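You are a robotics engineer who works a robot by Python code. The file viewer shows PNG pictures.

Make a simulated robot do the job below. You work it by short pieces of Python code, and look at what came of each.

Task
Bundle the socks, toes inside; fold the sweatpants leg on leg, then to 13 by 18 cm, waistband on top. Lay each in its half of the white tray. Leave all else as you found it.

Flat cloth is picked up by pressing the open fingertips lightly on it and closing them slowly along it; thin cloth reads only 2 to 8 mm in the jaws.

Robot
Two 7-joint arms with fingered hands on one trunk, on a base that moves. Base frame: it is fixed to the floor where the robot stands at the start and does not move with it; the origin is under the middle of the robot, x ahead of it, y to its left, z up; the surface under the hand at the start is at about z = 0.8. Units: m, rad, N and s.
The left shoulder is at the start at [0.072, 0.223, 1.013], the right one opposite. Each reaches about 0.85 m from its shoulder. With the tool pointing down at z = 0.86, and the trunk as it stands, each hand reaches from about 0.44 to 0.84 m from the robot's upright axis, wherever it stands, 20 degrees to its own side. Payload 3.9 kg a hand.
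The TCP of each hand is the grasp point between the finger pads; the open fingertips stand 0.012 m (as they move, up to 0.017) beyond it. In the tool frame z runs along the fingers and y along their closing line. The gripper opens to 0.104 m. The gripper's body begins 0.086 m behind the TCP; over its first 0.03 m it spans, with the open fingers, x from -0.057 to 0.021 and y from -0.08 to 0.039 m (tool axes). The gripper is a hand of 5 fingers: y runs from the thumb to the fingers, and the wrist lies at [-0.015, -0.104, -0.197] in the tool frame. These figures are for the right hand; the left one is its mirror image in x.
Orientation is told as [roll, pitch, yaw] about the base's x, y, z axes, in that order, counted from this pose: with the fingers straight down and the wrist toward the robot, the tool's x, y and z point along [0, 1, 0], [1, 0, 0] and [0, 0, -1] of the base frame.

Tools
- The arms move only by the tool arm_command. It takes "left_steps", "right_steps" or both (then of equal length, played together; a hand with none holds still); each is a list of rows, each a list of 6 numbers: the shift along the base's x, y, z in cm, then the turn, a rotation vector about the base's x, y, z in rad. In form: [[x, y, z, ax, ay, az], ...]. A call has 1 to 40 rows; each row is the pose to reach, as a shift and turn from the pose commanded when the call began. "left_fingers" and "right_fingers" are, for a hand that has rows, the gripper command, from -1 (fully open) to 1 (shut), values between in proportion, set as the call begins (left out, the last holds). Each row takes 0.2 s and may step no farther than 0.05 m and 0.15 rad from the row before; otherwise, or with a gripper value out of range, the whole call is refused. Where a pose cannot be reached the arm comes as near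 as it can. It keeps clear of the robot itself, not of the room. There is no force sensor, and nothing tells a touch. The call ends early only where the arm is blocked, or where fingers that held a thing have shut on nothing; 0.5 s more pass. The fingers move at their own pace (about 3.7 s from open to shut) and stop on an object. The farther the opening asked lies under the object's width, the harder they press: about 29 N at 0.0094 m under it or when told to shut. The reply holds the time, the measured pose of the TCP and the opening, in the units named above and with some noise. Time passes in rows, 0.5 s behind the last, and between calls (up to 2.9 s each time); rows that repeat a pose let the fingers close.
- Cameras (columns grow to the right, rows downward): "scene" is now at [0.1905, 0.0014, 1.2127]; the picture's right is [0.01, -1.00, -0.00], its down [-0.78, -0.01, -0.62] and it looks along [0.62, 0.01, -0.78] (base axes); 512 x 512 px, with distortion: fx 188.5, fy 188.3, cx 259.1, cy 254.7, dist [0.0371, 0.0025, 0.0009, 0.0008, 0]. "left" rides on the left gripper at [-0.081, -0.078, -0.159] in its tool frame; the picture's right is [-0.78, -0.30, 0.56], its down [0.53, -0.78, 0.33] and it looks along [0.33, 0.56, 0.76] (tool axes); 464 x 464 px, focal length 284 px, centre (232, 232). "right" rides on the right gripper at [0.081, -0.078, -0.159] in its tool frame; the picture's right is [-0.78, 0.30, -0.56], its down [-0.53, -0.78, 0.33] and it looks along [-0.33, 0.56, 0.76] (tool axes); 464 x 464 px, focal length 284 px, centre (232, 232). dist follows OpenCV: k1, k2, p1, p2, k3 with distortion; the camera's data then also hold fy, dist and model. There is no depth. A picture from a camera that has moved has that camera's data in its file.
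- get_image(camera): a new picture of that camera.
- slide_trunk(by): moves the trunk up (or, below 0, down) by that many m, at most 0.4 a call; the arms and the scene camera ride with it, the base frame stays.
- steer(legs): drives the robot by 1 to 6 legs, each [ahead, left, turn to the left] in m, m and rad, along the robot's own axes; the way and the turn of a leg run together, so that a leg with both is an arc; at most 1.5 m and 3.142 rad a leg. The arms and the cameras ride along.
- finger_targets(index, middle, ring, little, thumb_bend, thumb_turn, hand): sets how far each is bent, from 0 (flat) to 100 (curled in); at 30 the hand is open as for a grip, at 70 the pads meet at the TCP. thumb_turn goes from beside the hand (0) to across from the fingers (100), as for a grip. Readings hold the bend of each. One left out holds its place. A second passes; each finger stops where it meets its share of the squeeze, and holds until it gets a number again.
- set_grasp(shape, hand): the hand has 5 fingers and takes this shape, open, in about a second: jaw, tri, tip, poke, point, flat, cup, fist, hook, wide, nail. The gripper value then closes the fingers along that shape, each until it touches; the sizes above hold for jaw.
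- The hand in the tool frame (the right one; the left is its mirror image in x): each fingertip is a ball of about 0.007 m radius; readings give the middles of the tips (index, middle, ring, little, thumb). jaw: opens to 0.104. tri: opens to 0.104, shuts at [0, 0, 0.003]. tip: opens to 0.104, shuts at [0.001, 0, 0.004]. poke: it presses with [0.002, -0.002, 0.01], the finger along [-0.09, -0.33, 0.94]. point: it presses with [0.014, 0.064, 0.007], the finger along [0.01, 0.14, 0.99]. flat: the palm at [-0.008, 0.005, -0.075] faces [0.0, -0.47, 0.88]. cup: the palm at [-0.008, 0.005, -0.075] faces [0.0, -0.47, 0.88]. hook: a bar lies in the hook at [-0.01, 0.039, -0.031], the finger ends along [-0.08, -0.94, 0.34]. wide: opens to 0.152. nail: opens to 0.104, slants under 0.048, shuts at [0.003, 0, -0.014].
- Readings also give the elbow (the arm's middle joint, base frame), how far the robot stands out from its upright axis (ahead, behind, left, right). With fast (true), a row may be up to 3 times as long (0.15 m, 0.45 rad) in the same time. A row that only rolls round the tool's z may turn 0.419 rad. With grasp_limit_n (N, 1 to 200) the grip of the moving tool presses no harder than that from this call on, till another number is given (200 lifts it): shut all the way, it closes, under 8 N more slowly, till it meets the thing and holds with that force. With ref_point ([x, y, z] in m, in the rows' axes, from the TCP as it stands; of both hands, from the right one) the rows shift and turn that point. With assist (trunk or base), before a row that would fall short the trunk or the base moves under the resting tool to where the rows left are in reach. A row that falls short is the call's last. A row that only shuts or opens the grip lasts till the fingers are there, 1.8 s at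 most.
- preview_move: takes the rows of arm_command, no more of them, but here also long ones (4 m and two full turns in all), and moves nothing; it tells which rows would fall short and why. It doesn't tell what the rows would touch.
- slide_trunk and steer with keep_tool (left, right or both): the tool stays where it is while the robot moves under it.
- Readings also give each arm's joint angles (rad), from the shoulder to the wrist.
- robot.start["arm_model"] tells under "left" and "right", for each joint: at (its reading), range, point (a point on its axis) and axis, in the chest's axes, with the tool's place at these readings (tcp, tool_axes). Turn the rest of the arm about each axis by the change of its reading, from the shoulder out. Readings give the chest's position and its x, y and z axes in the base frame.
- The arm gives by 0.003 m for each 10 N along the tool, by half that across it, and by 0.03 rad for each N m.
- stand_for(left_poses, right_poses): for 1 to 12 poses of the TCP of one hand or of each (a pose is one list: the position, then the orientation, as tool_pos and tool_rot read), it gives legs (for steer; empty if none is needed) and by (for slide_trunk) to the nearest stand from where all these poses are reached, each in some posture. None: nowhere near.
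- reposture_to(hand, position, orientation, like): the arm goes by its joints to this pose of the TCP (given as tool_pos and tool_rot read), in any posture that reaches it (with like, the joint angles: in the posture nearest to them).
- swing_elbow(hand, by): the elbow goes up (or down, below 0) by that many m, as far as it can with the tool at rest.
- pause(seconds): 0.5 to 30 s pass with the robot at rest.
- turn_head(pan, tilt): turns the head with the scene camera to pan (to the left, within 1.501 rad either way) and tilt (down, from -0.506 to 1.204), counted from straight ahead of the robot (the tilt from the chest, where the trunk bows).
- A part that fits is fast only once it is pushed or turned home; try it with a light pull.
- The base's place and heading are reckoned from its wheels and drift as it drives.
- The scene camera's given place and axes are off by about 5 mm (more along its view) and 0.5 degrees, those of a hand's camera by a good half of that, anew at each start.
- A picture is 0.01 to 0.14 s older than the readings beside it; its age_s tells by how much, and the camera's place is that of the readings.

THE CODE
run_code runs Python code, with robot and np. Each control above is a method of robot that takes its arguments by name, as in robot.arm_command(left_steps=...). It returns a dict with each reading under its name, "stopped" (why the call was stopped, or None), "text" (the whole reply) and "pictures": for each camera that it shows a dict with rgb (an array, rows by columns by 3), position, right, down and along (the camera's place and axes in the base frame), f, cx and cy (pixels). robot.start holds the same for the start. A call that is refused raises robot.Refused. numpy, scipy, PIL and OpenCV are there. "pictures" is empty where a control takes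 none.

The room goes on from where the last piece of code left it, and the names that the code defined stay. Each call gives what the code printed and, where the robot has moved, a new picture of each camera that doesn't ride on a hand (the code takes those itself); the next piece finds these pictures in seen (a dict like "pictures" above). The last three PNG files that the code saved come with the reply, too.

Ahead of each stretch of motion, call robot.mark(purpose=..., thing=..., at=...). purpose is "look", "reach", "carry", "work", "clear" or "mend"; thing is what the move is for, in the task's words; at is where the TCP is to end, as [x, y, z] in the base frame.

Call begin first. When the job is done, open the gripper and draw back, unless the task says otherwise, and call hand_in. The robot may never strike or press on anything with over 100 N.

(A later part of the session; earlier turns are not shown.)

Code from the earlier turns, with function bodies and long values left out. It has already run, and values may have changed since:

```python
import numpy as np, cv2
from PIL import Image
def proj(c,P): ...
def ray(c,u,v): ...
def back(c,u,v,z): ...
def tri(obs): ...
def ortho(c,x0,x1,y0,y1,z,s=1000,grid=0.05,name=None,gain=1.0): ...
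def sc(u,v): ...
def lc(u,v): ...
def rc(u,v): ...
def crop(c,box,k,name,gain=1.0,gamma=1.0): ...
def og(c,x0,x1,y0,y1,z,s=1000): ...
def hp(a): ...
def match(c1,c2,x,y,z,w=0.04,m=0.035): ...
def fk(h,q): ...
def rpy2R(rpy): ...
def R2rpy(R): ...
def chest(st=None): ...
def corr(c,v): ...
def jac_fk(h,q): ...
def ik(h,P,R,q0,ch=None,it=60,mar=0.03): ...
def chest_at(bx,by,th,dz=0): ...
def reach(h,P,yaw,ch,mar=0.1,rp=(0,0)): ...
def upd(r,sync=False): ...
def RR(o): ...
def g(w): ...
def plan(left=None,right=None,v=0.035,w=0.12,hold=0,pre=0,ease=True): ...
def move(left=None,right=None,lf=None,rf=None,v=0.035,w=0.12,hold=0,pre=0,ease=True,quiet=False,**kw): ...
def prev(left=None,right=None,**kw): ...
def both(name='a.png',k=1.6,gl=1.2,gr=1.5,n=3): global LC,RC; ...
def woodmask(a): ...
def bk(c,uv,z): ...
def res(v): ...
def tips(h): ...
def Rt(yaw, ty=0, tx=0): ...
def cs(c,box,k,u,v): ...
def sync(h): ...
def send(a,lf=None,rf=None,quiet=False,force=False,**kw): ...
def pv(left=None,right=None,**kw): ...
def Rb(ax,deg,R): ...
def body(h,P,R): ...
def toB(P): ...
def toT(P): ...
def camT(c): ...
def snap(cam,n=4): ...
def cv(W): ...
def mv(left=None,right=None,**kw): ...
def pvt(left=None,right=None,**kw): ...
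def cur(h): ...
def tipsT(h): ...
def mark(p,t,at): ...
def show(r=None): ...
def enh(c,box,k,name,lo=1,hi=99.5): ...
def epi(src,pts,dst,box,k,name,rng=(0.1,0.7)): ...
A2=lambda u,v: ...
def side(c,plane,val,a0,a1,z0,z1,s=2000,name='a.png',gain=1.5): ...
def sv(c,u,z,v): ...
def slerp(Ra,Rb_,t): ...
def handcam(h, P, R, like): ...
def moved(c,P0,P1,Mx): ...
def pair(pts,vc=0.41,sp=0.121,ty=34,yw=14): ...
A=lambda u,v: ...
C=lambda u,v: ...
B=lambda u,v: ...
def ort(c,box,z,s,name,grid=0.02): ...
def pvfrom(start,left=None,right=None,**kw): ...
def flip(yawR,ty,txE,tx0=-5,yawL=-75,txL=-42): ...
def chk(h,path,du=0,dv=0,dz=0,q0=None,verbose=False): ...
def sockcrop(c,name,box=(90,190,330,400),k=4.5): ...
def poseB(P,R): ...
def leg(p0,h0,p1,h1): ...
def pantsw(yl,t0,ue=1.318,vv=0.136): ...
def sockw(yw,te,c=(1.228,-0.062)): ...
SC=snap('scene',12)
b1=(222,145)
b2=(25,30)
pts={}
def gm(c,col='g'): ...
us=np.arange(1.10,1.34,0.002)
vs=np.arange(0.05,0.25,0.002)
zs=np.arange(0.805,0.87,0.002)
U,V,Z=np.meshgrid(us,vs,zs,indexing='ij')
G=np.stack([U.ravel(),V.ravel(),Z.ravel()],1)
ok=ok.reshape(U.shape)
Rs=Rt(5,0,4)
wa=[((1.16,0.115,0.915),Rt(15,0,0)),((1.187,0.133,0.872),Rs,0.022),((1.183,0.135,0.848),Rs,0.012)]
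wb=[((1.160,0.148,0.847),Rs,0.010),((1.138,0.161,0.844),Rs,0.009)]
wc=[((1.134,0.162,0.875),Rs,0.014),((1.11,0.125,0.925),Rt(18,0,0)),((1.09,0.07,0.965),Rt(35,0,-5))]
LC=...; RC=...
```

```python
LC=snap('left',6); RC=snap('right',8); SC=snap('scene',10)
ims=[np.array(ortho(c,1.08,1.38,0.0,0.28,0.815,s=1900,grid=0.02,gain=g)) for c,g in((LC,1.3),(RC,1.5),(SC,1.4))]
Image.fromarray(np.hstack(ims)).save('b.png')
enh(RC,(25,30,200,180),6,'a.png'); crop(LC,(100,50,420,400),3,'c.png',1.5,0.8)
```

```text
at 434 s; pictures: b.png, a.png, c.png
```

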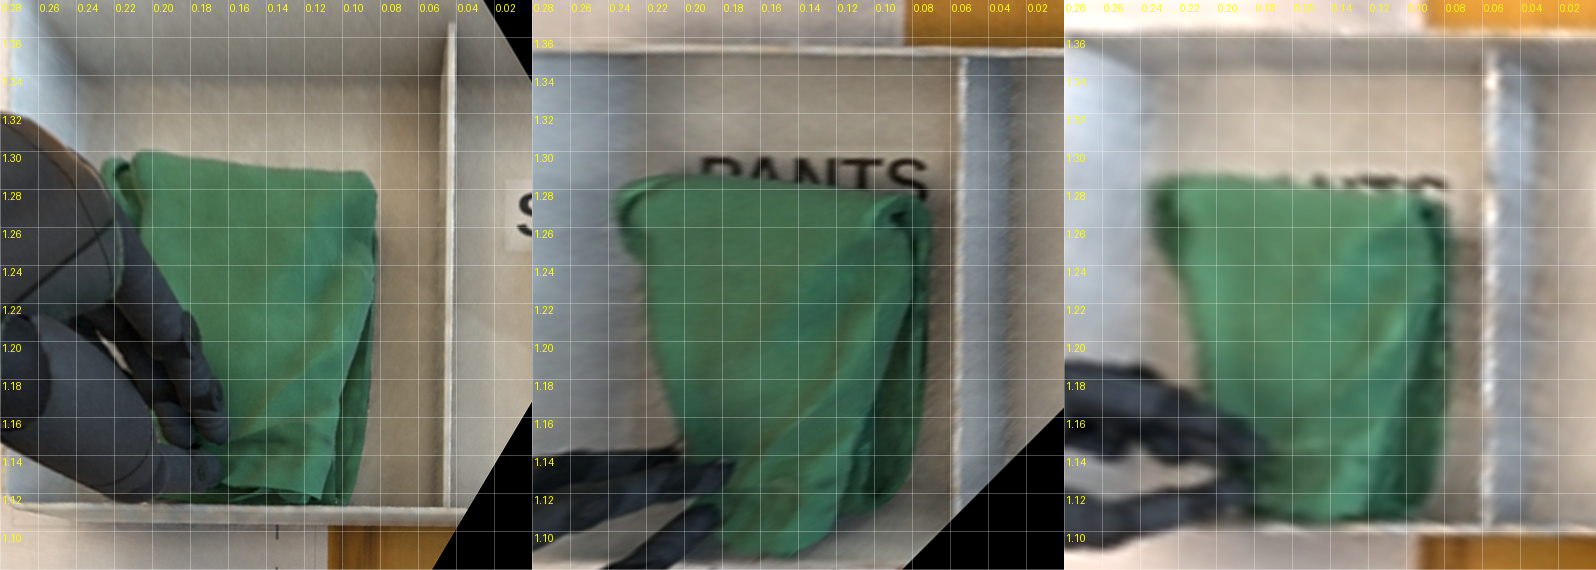

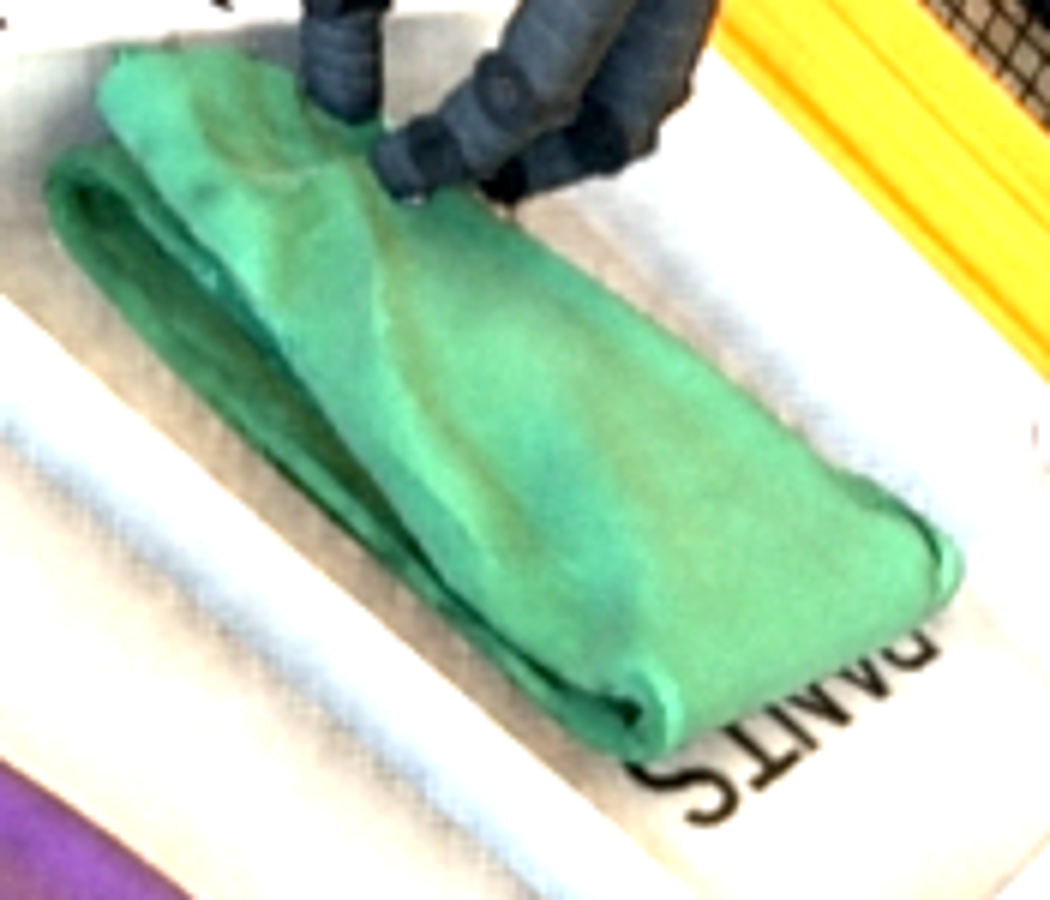

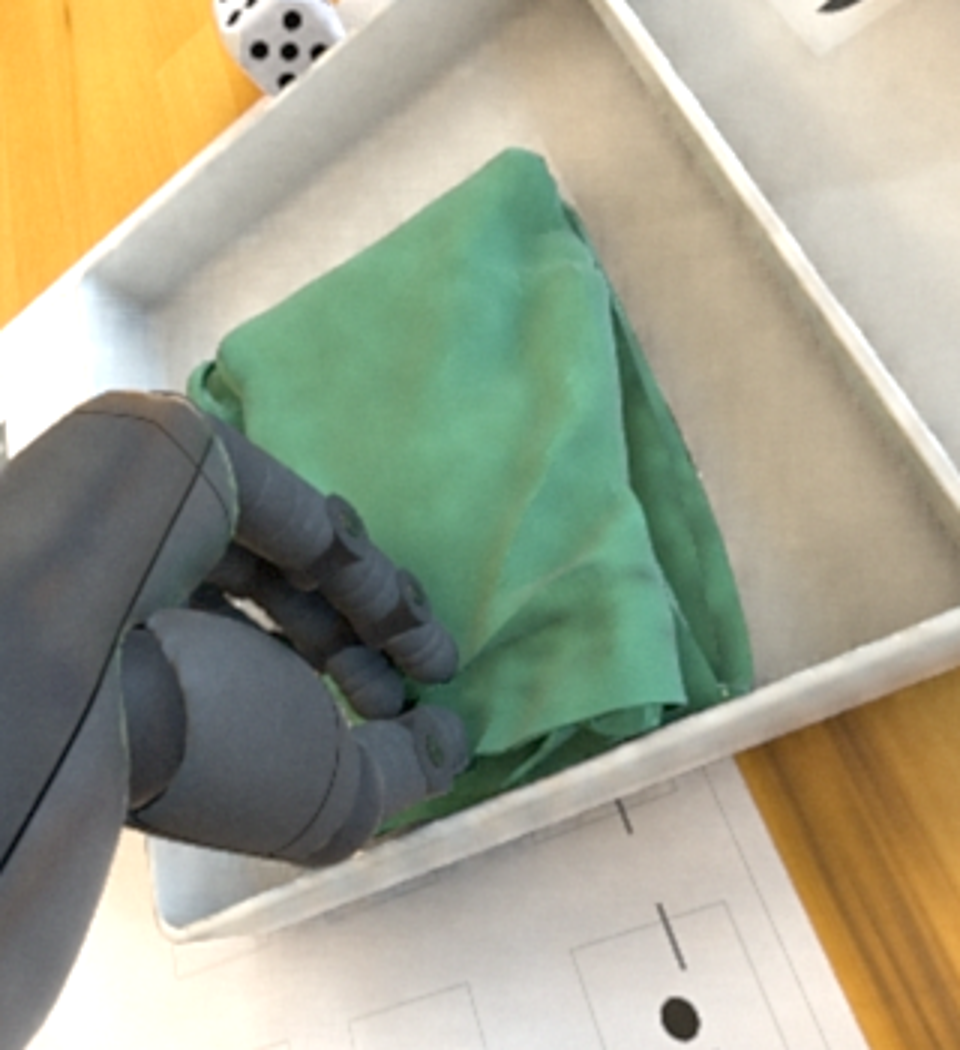

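```python
mark('mend','sweatpants, ease off the tray wall',(1.16,0.152,0.838))
mv([((1.141,0.160,0.840),Rs,0.004),((1.160,0.152,0.839),Rs,0.005)])
print(tipsT('left'))
LC=snap('left',4); RC=snap('right',6); SC=snap('scene',8)
ims=[np.array(ortho(c,1.08,1.38,0.0,0.28,0.815,s=1900,grid=0.02,gain=g)) for c,g in((LC,1.3),(RC,1.5),(SC,1.4))]
Image.fromarray(np.hstack(ims)).save('b.png')
enh(RC,(25,30,200,180),6,'a.png'); crop(LC,(100,50,420,400),3,'c.png',1.5,0.8)
```

```text
left [1.1597 0.1529 0.8365] [0. 4. 5.] w 0.0043 err [-0.3  0.9 -2.5] q [ 1.4   0.64 -1.07  1.35  1.48 -1.26 -0.46]
right [ 1.4178 -0.0977  0.9426] [ -0. -12. 100.] w 0.0442 err [ 0.9 -0.1 -0.4] q [ 1.08  0.9  -0.55  2.17 -2.    1.39 -2.79]
clock 436.3 stopped None base [ 1.04 -0.47] 1.131 chest [ 1.06  -0.45   1.069]
[[1.169 0.148 0.832]
 [1.168 0.164 0.832]
 [1.168 0.182 0.835]
 [1.168 0.196 0.848]
 [1.149 0.152 0.835]]
at 436 s; pictures: scene, b.png, a.png, c.png
```

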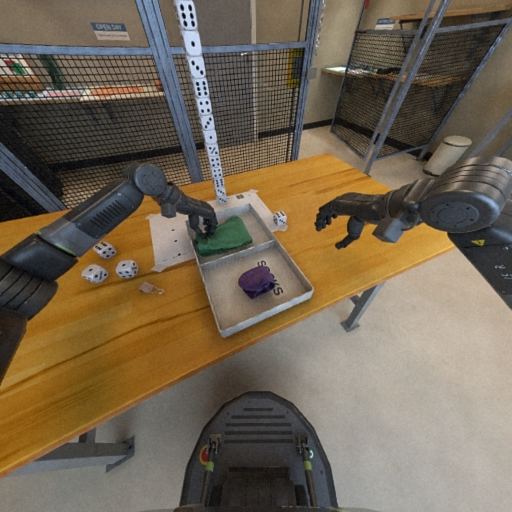

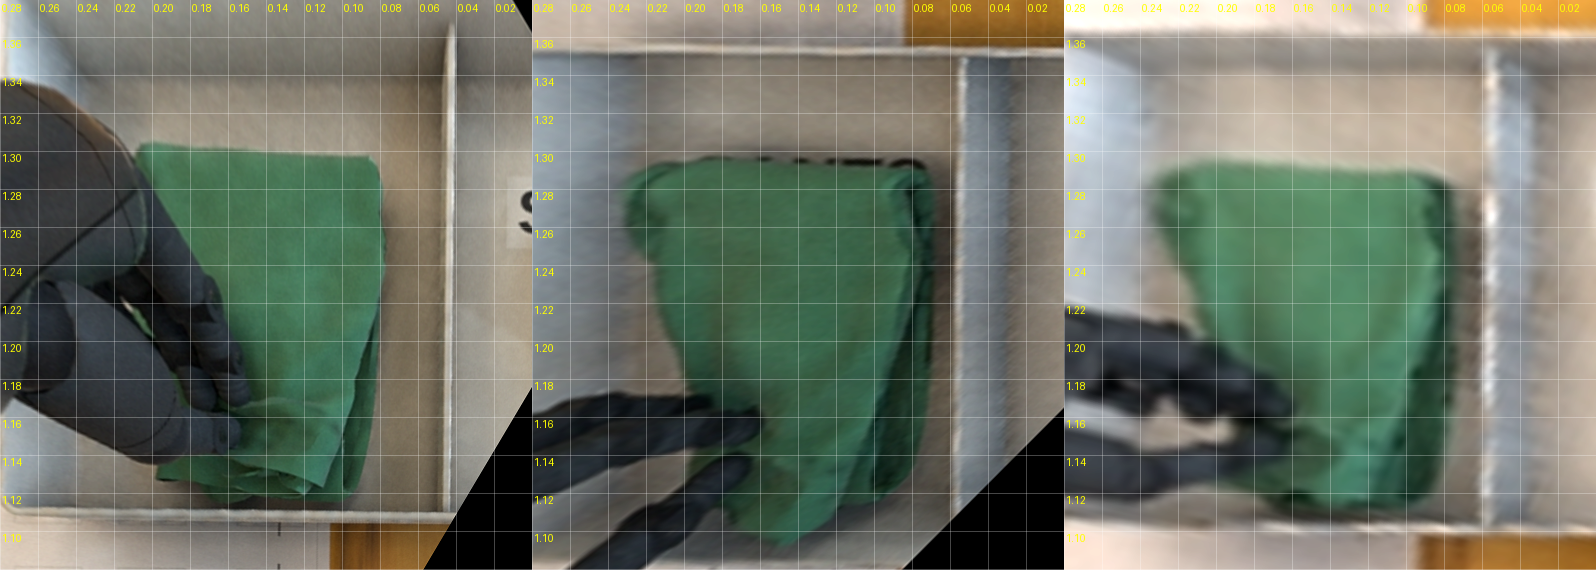

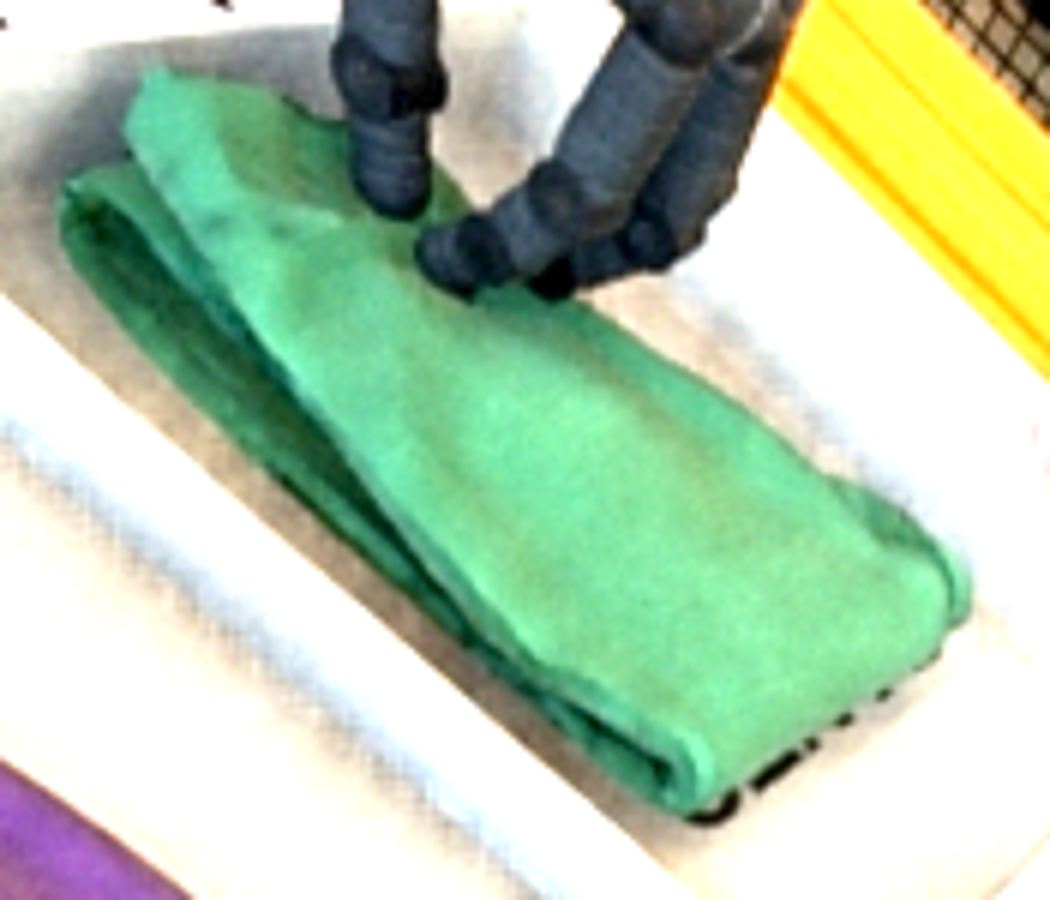

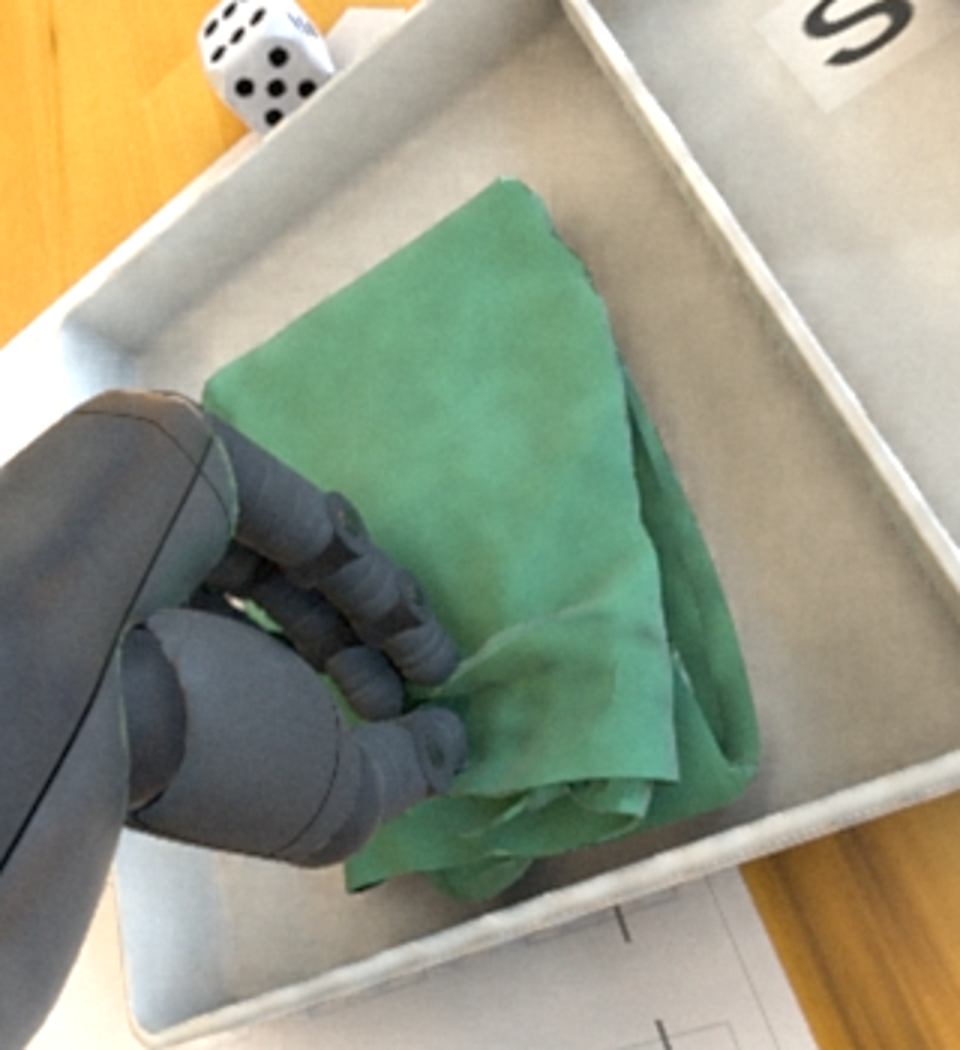

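```python
wc=[((1.159,0.152,0.878),Rs,0.022),((1.125,0.115,0.93),Rt(18,0,0)),((1.08,0.05,0.975),Rt(38,0,-5))]
mark('clear','sweatpants',wc[-1][0])
mv(wc,lf=0.07,v=0.03)
both('a.png',gl=1.1,gr=1.4,n=8); SC=snap('scene',10)
ims=[np.array(ortho(c,1.08,1.38,0.0,0.28,0.815,s=1900,grid=0.02,gain=g)) for c,g in((LC,1.3),(RC,1.5),(SC,1.4))]
Image.fromarray(np.hstack(ims)).save('b.png')
a=enh(LC,(215,125,350,285),5.5,'c.png'); b=enh(RC,(25,20,200,180),5.5,'c.png')
Image.fromarray(np.hstack([np.array(a),np.array(b)])).save('c.png')
```

```text
left [1.0792 0.0499 0.9726] [-0. -5. 38.] w 0.0677 err [-0.8 -0.1 -2.4] q [ 1.5   1.05 -0.94  2.14  1.3  -1.37  0.58]
right [ 1.4177 -0.0976  0.9427] [ -0. -12. 100.] w 0.0442 err [ 0.8  0.  -0.3] q [ 1.08  0.9  -0.55  2.17 -2.    1.39 -2.79]
clock 439.2 stopped None base [ 1.04 -0.47] 1.131 chest [ 1.06  -0.451  1.069]
at 439 s; pictures: scene, a.png, b.png, c.png
```

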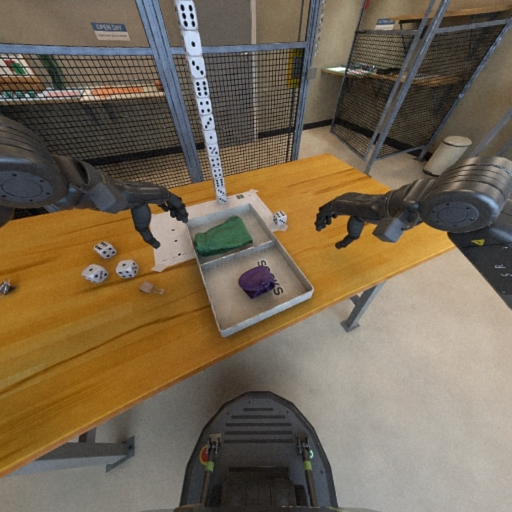

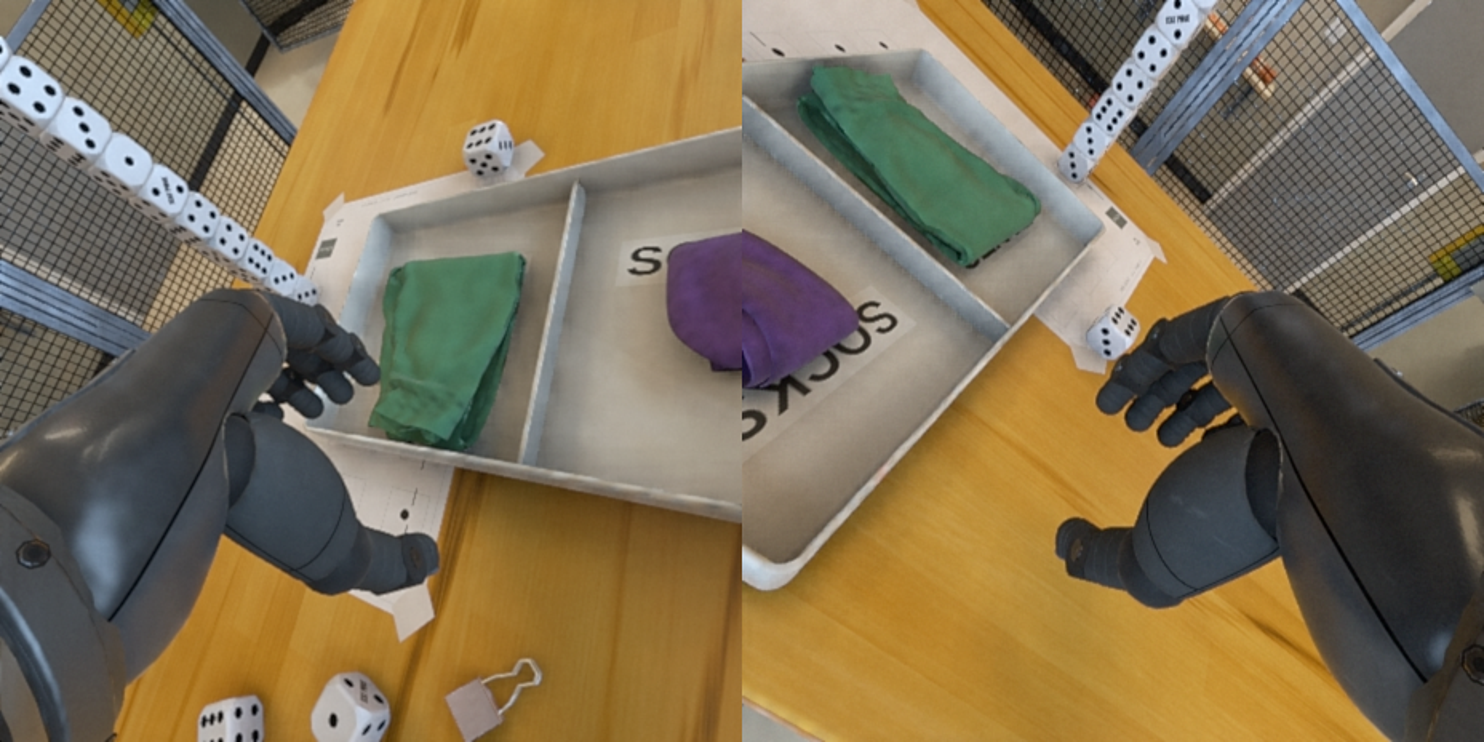

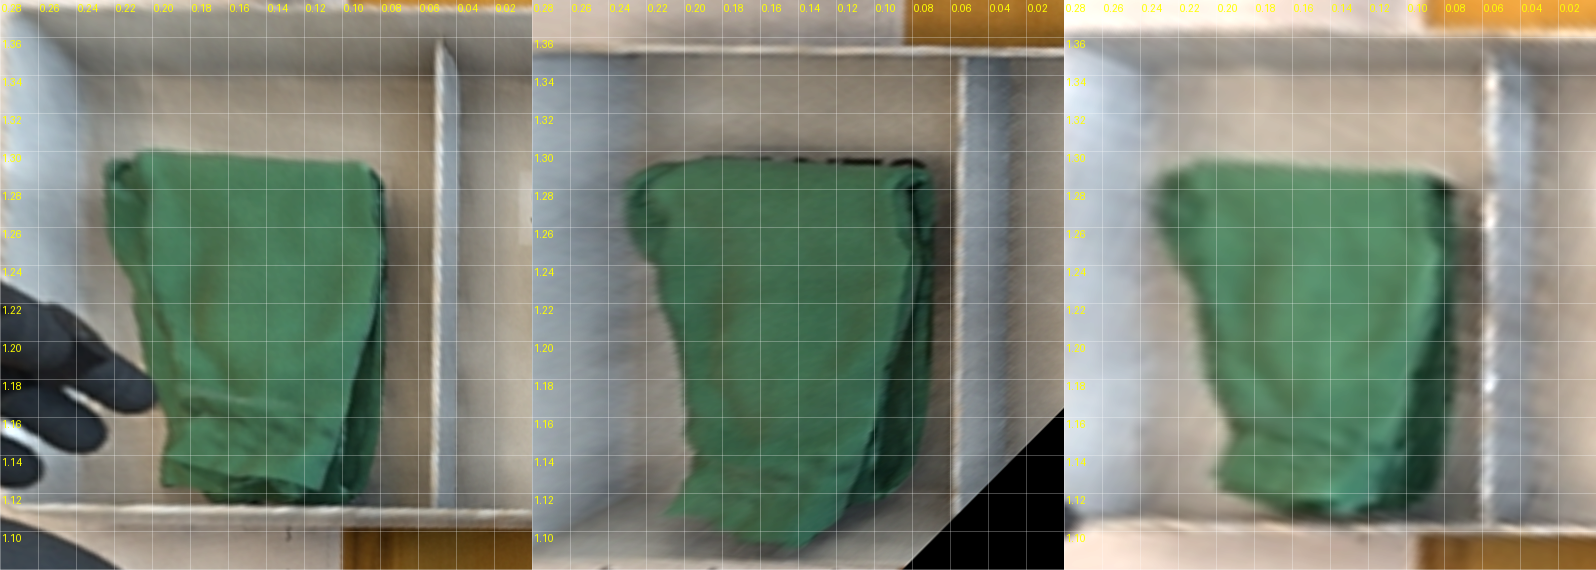

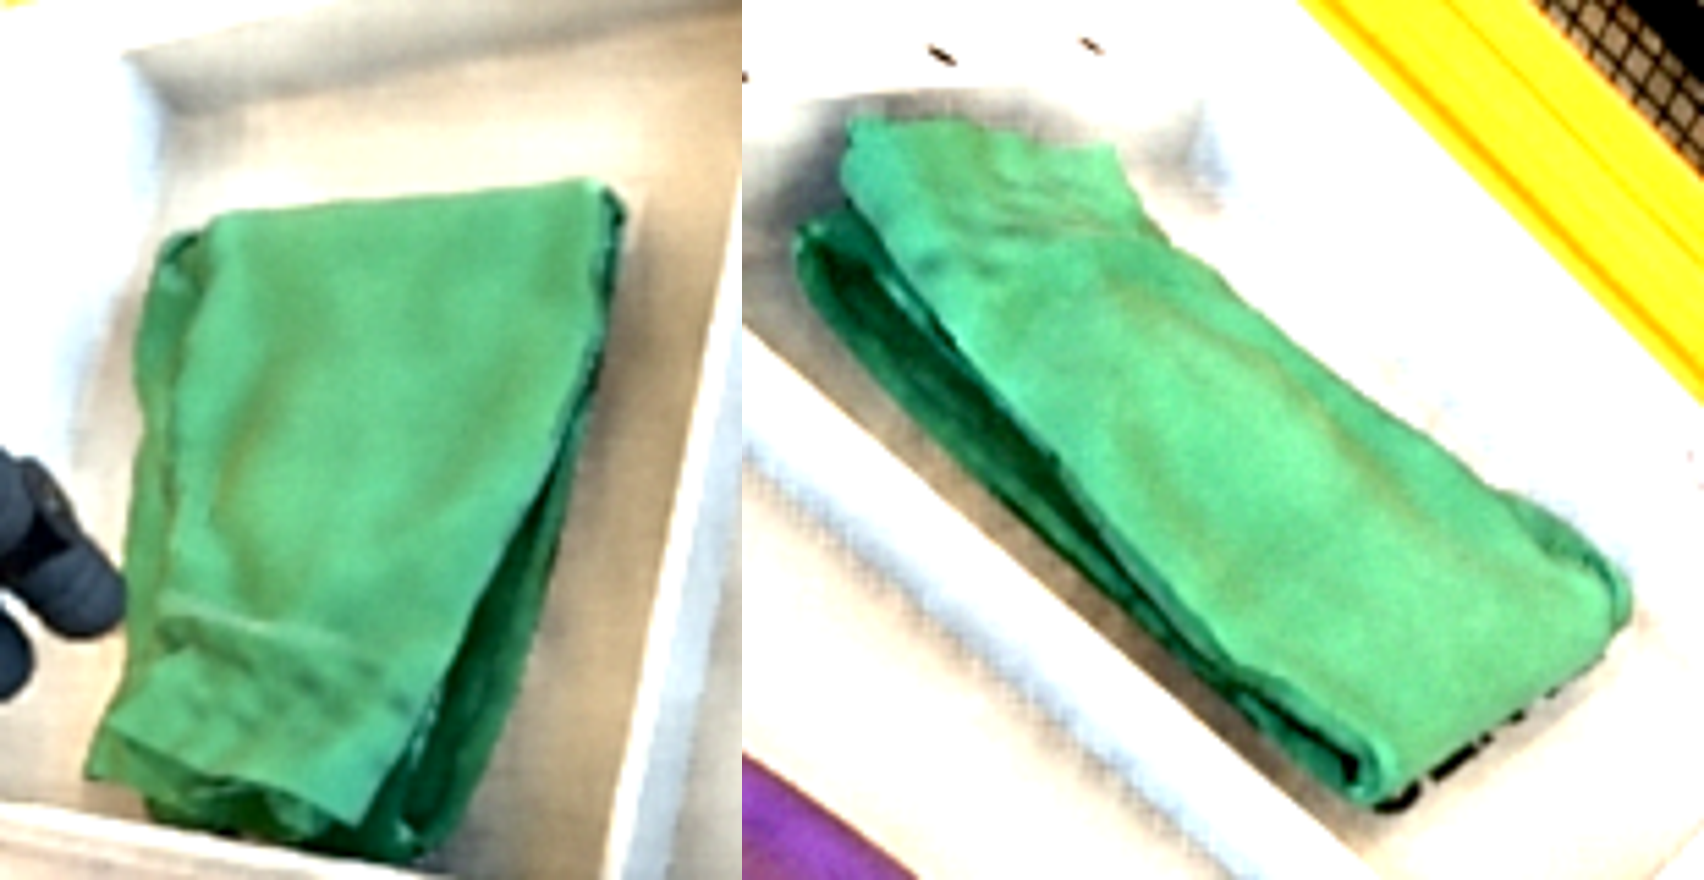

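```python
b1=(215,125);b2=(25,20)
for n,a,b in [('far right',(625,208),(1365-742,800)),('far right top',(592,180),(1385-742,750)),('far left',(168,240),(1628-742,595)),('near right',(420,845),(800-742,245)),('band right',(365,822),(843-742,172)),('band left',(108,718),(1113-742,148))]:
    P,e=tri([cs(LC,b1,5.5,*a),cs(RC,b2,5.5,*b)]); print(n,np.round(P,4),e)
for p in [(135,330),(140,290),(150,265)]: print([np.round(back(*cs(LC,b1,5.5,*p),z),3).tolist() for z in (0.815,0.822)])
def sc2(c,box,k):
    a=c['rgb'][box[1]:box[3],box[0]:box[2]].astype(float); o=np.clip((a/255.)**0.6*1.6-0.15,0,1)
    return np.array(Image.fromarray((o*255).astype(np.uint8)).resize((int(a.shape[1]*k),int(a.shape[0]*k)),Image.BICUBIC))
Image.fromarray(np.hstack([sc2(LC,(394,135,464,245),7),sc2(SC,(228,255,288,310),14)])).save('a.png')
ortho(SC,0.5,1.6,-0.25,0.6,0.803,s=900,grid=0.05,name='b.png',gain=1.2)
```

```text
far right [1.2877 0.0808 0.8092] [array([0.3, 0.2]), array([ 0.4, -0.2])]
far right top [1.2854 0.0828 0.8244] [array([0.7, 0.5]), array([ 0.8, -0.4])]
far left [1.2891 0.217  0.8197] [array([0.4, 0.3]), array([ 0.5, -0.3])]
near right [1.1197 0.0951 0.8124] [array([0.6, 0.5]), array([ 0.8, -0.2])]
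band right [1.1198 0.1012 0.83  ] [array([-0.2, -0.2]), array([-0.3, -0. ])]
band left [1.1334 0.1701 0.8401] [array([0.4, 0.3]), array([ 0.5, -0.2])]
[[1.262, 0.225, 0.815], [1.257, 0.218, 0.822]]
[[1.276, 0.228, 0.815], [1.271, 0.221, 0.822]]
[[1.285, 0.227, 0.815], [1.28, 0.22, 0.822]]
at 439 s; pictures: a.png, b.png
```

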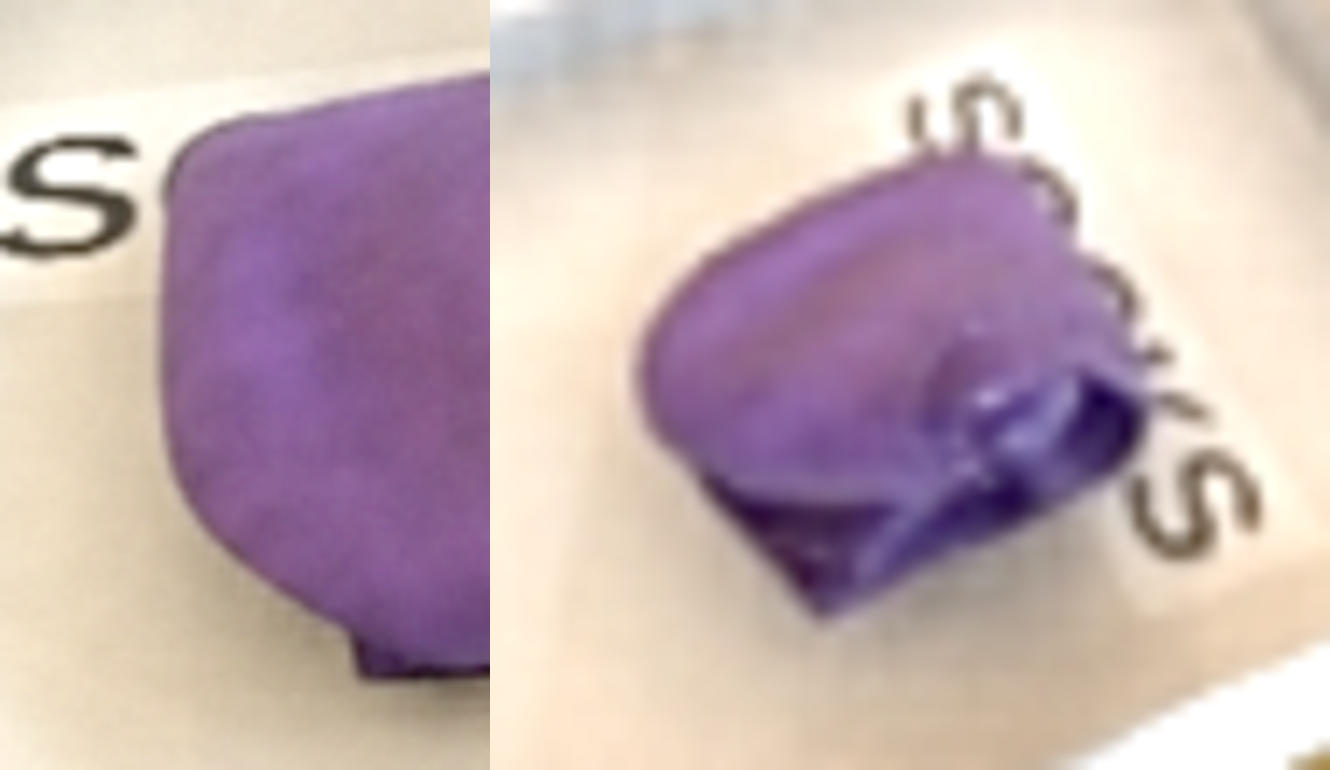

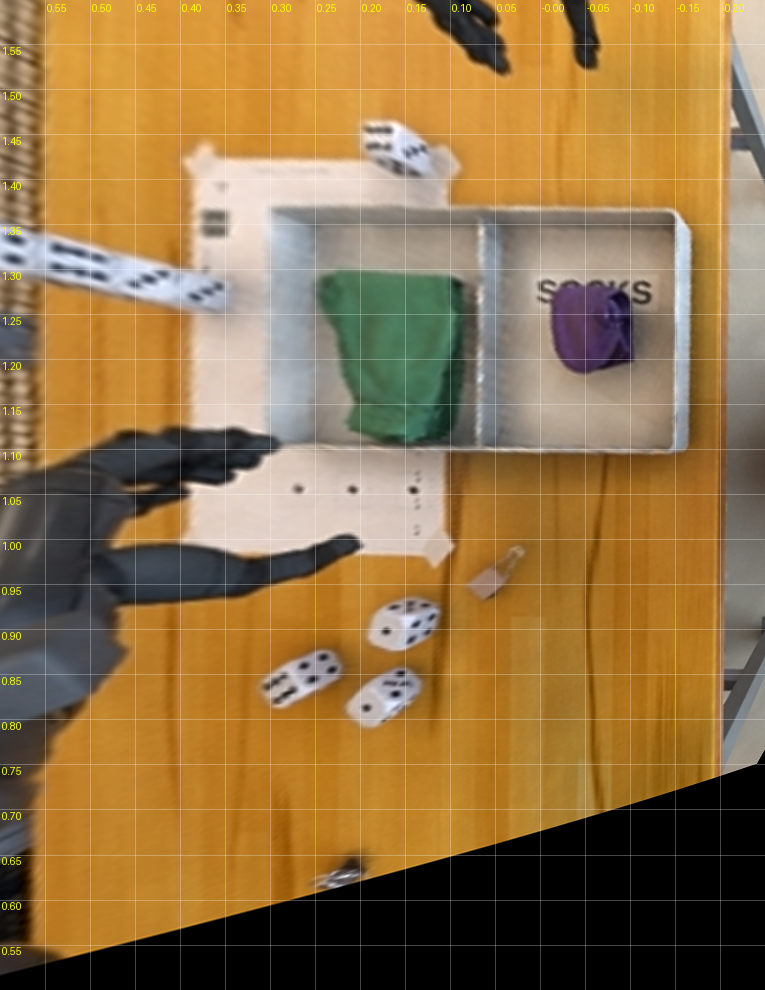

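Request:
hand_in()

```text
Handed in.
```

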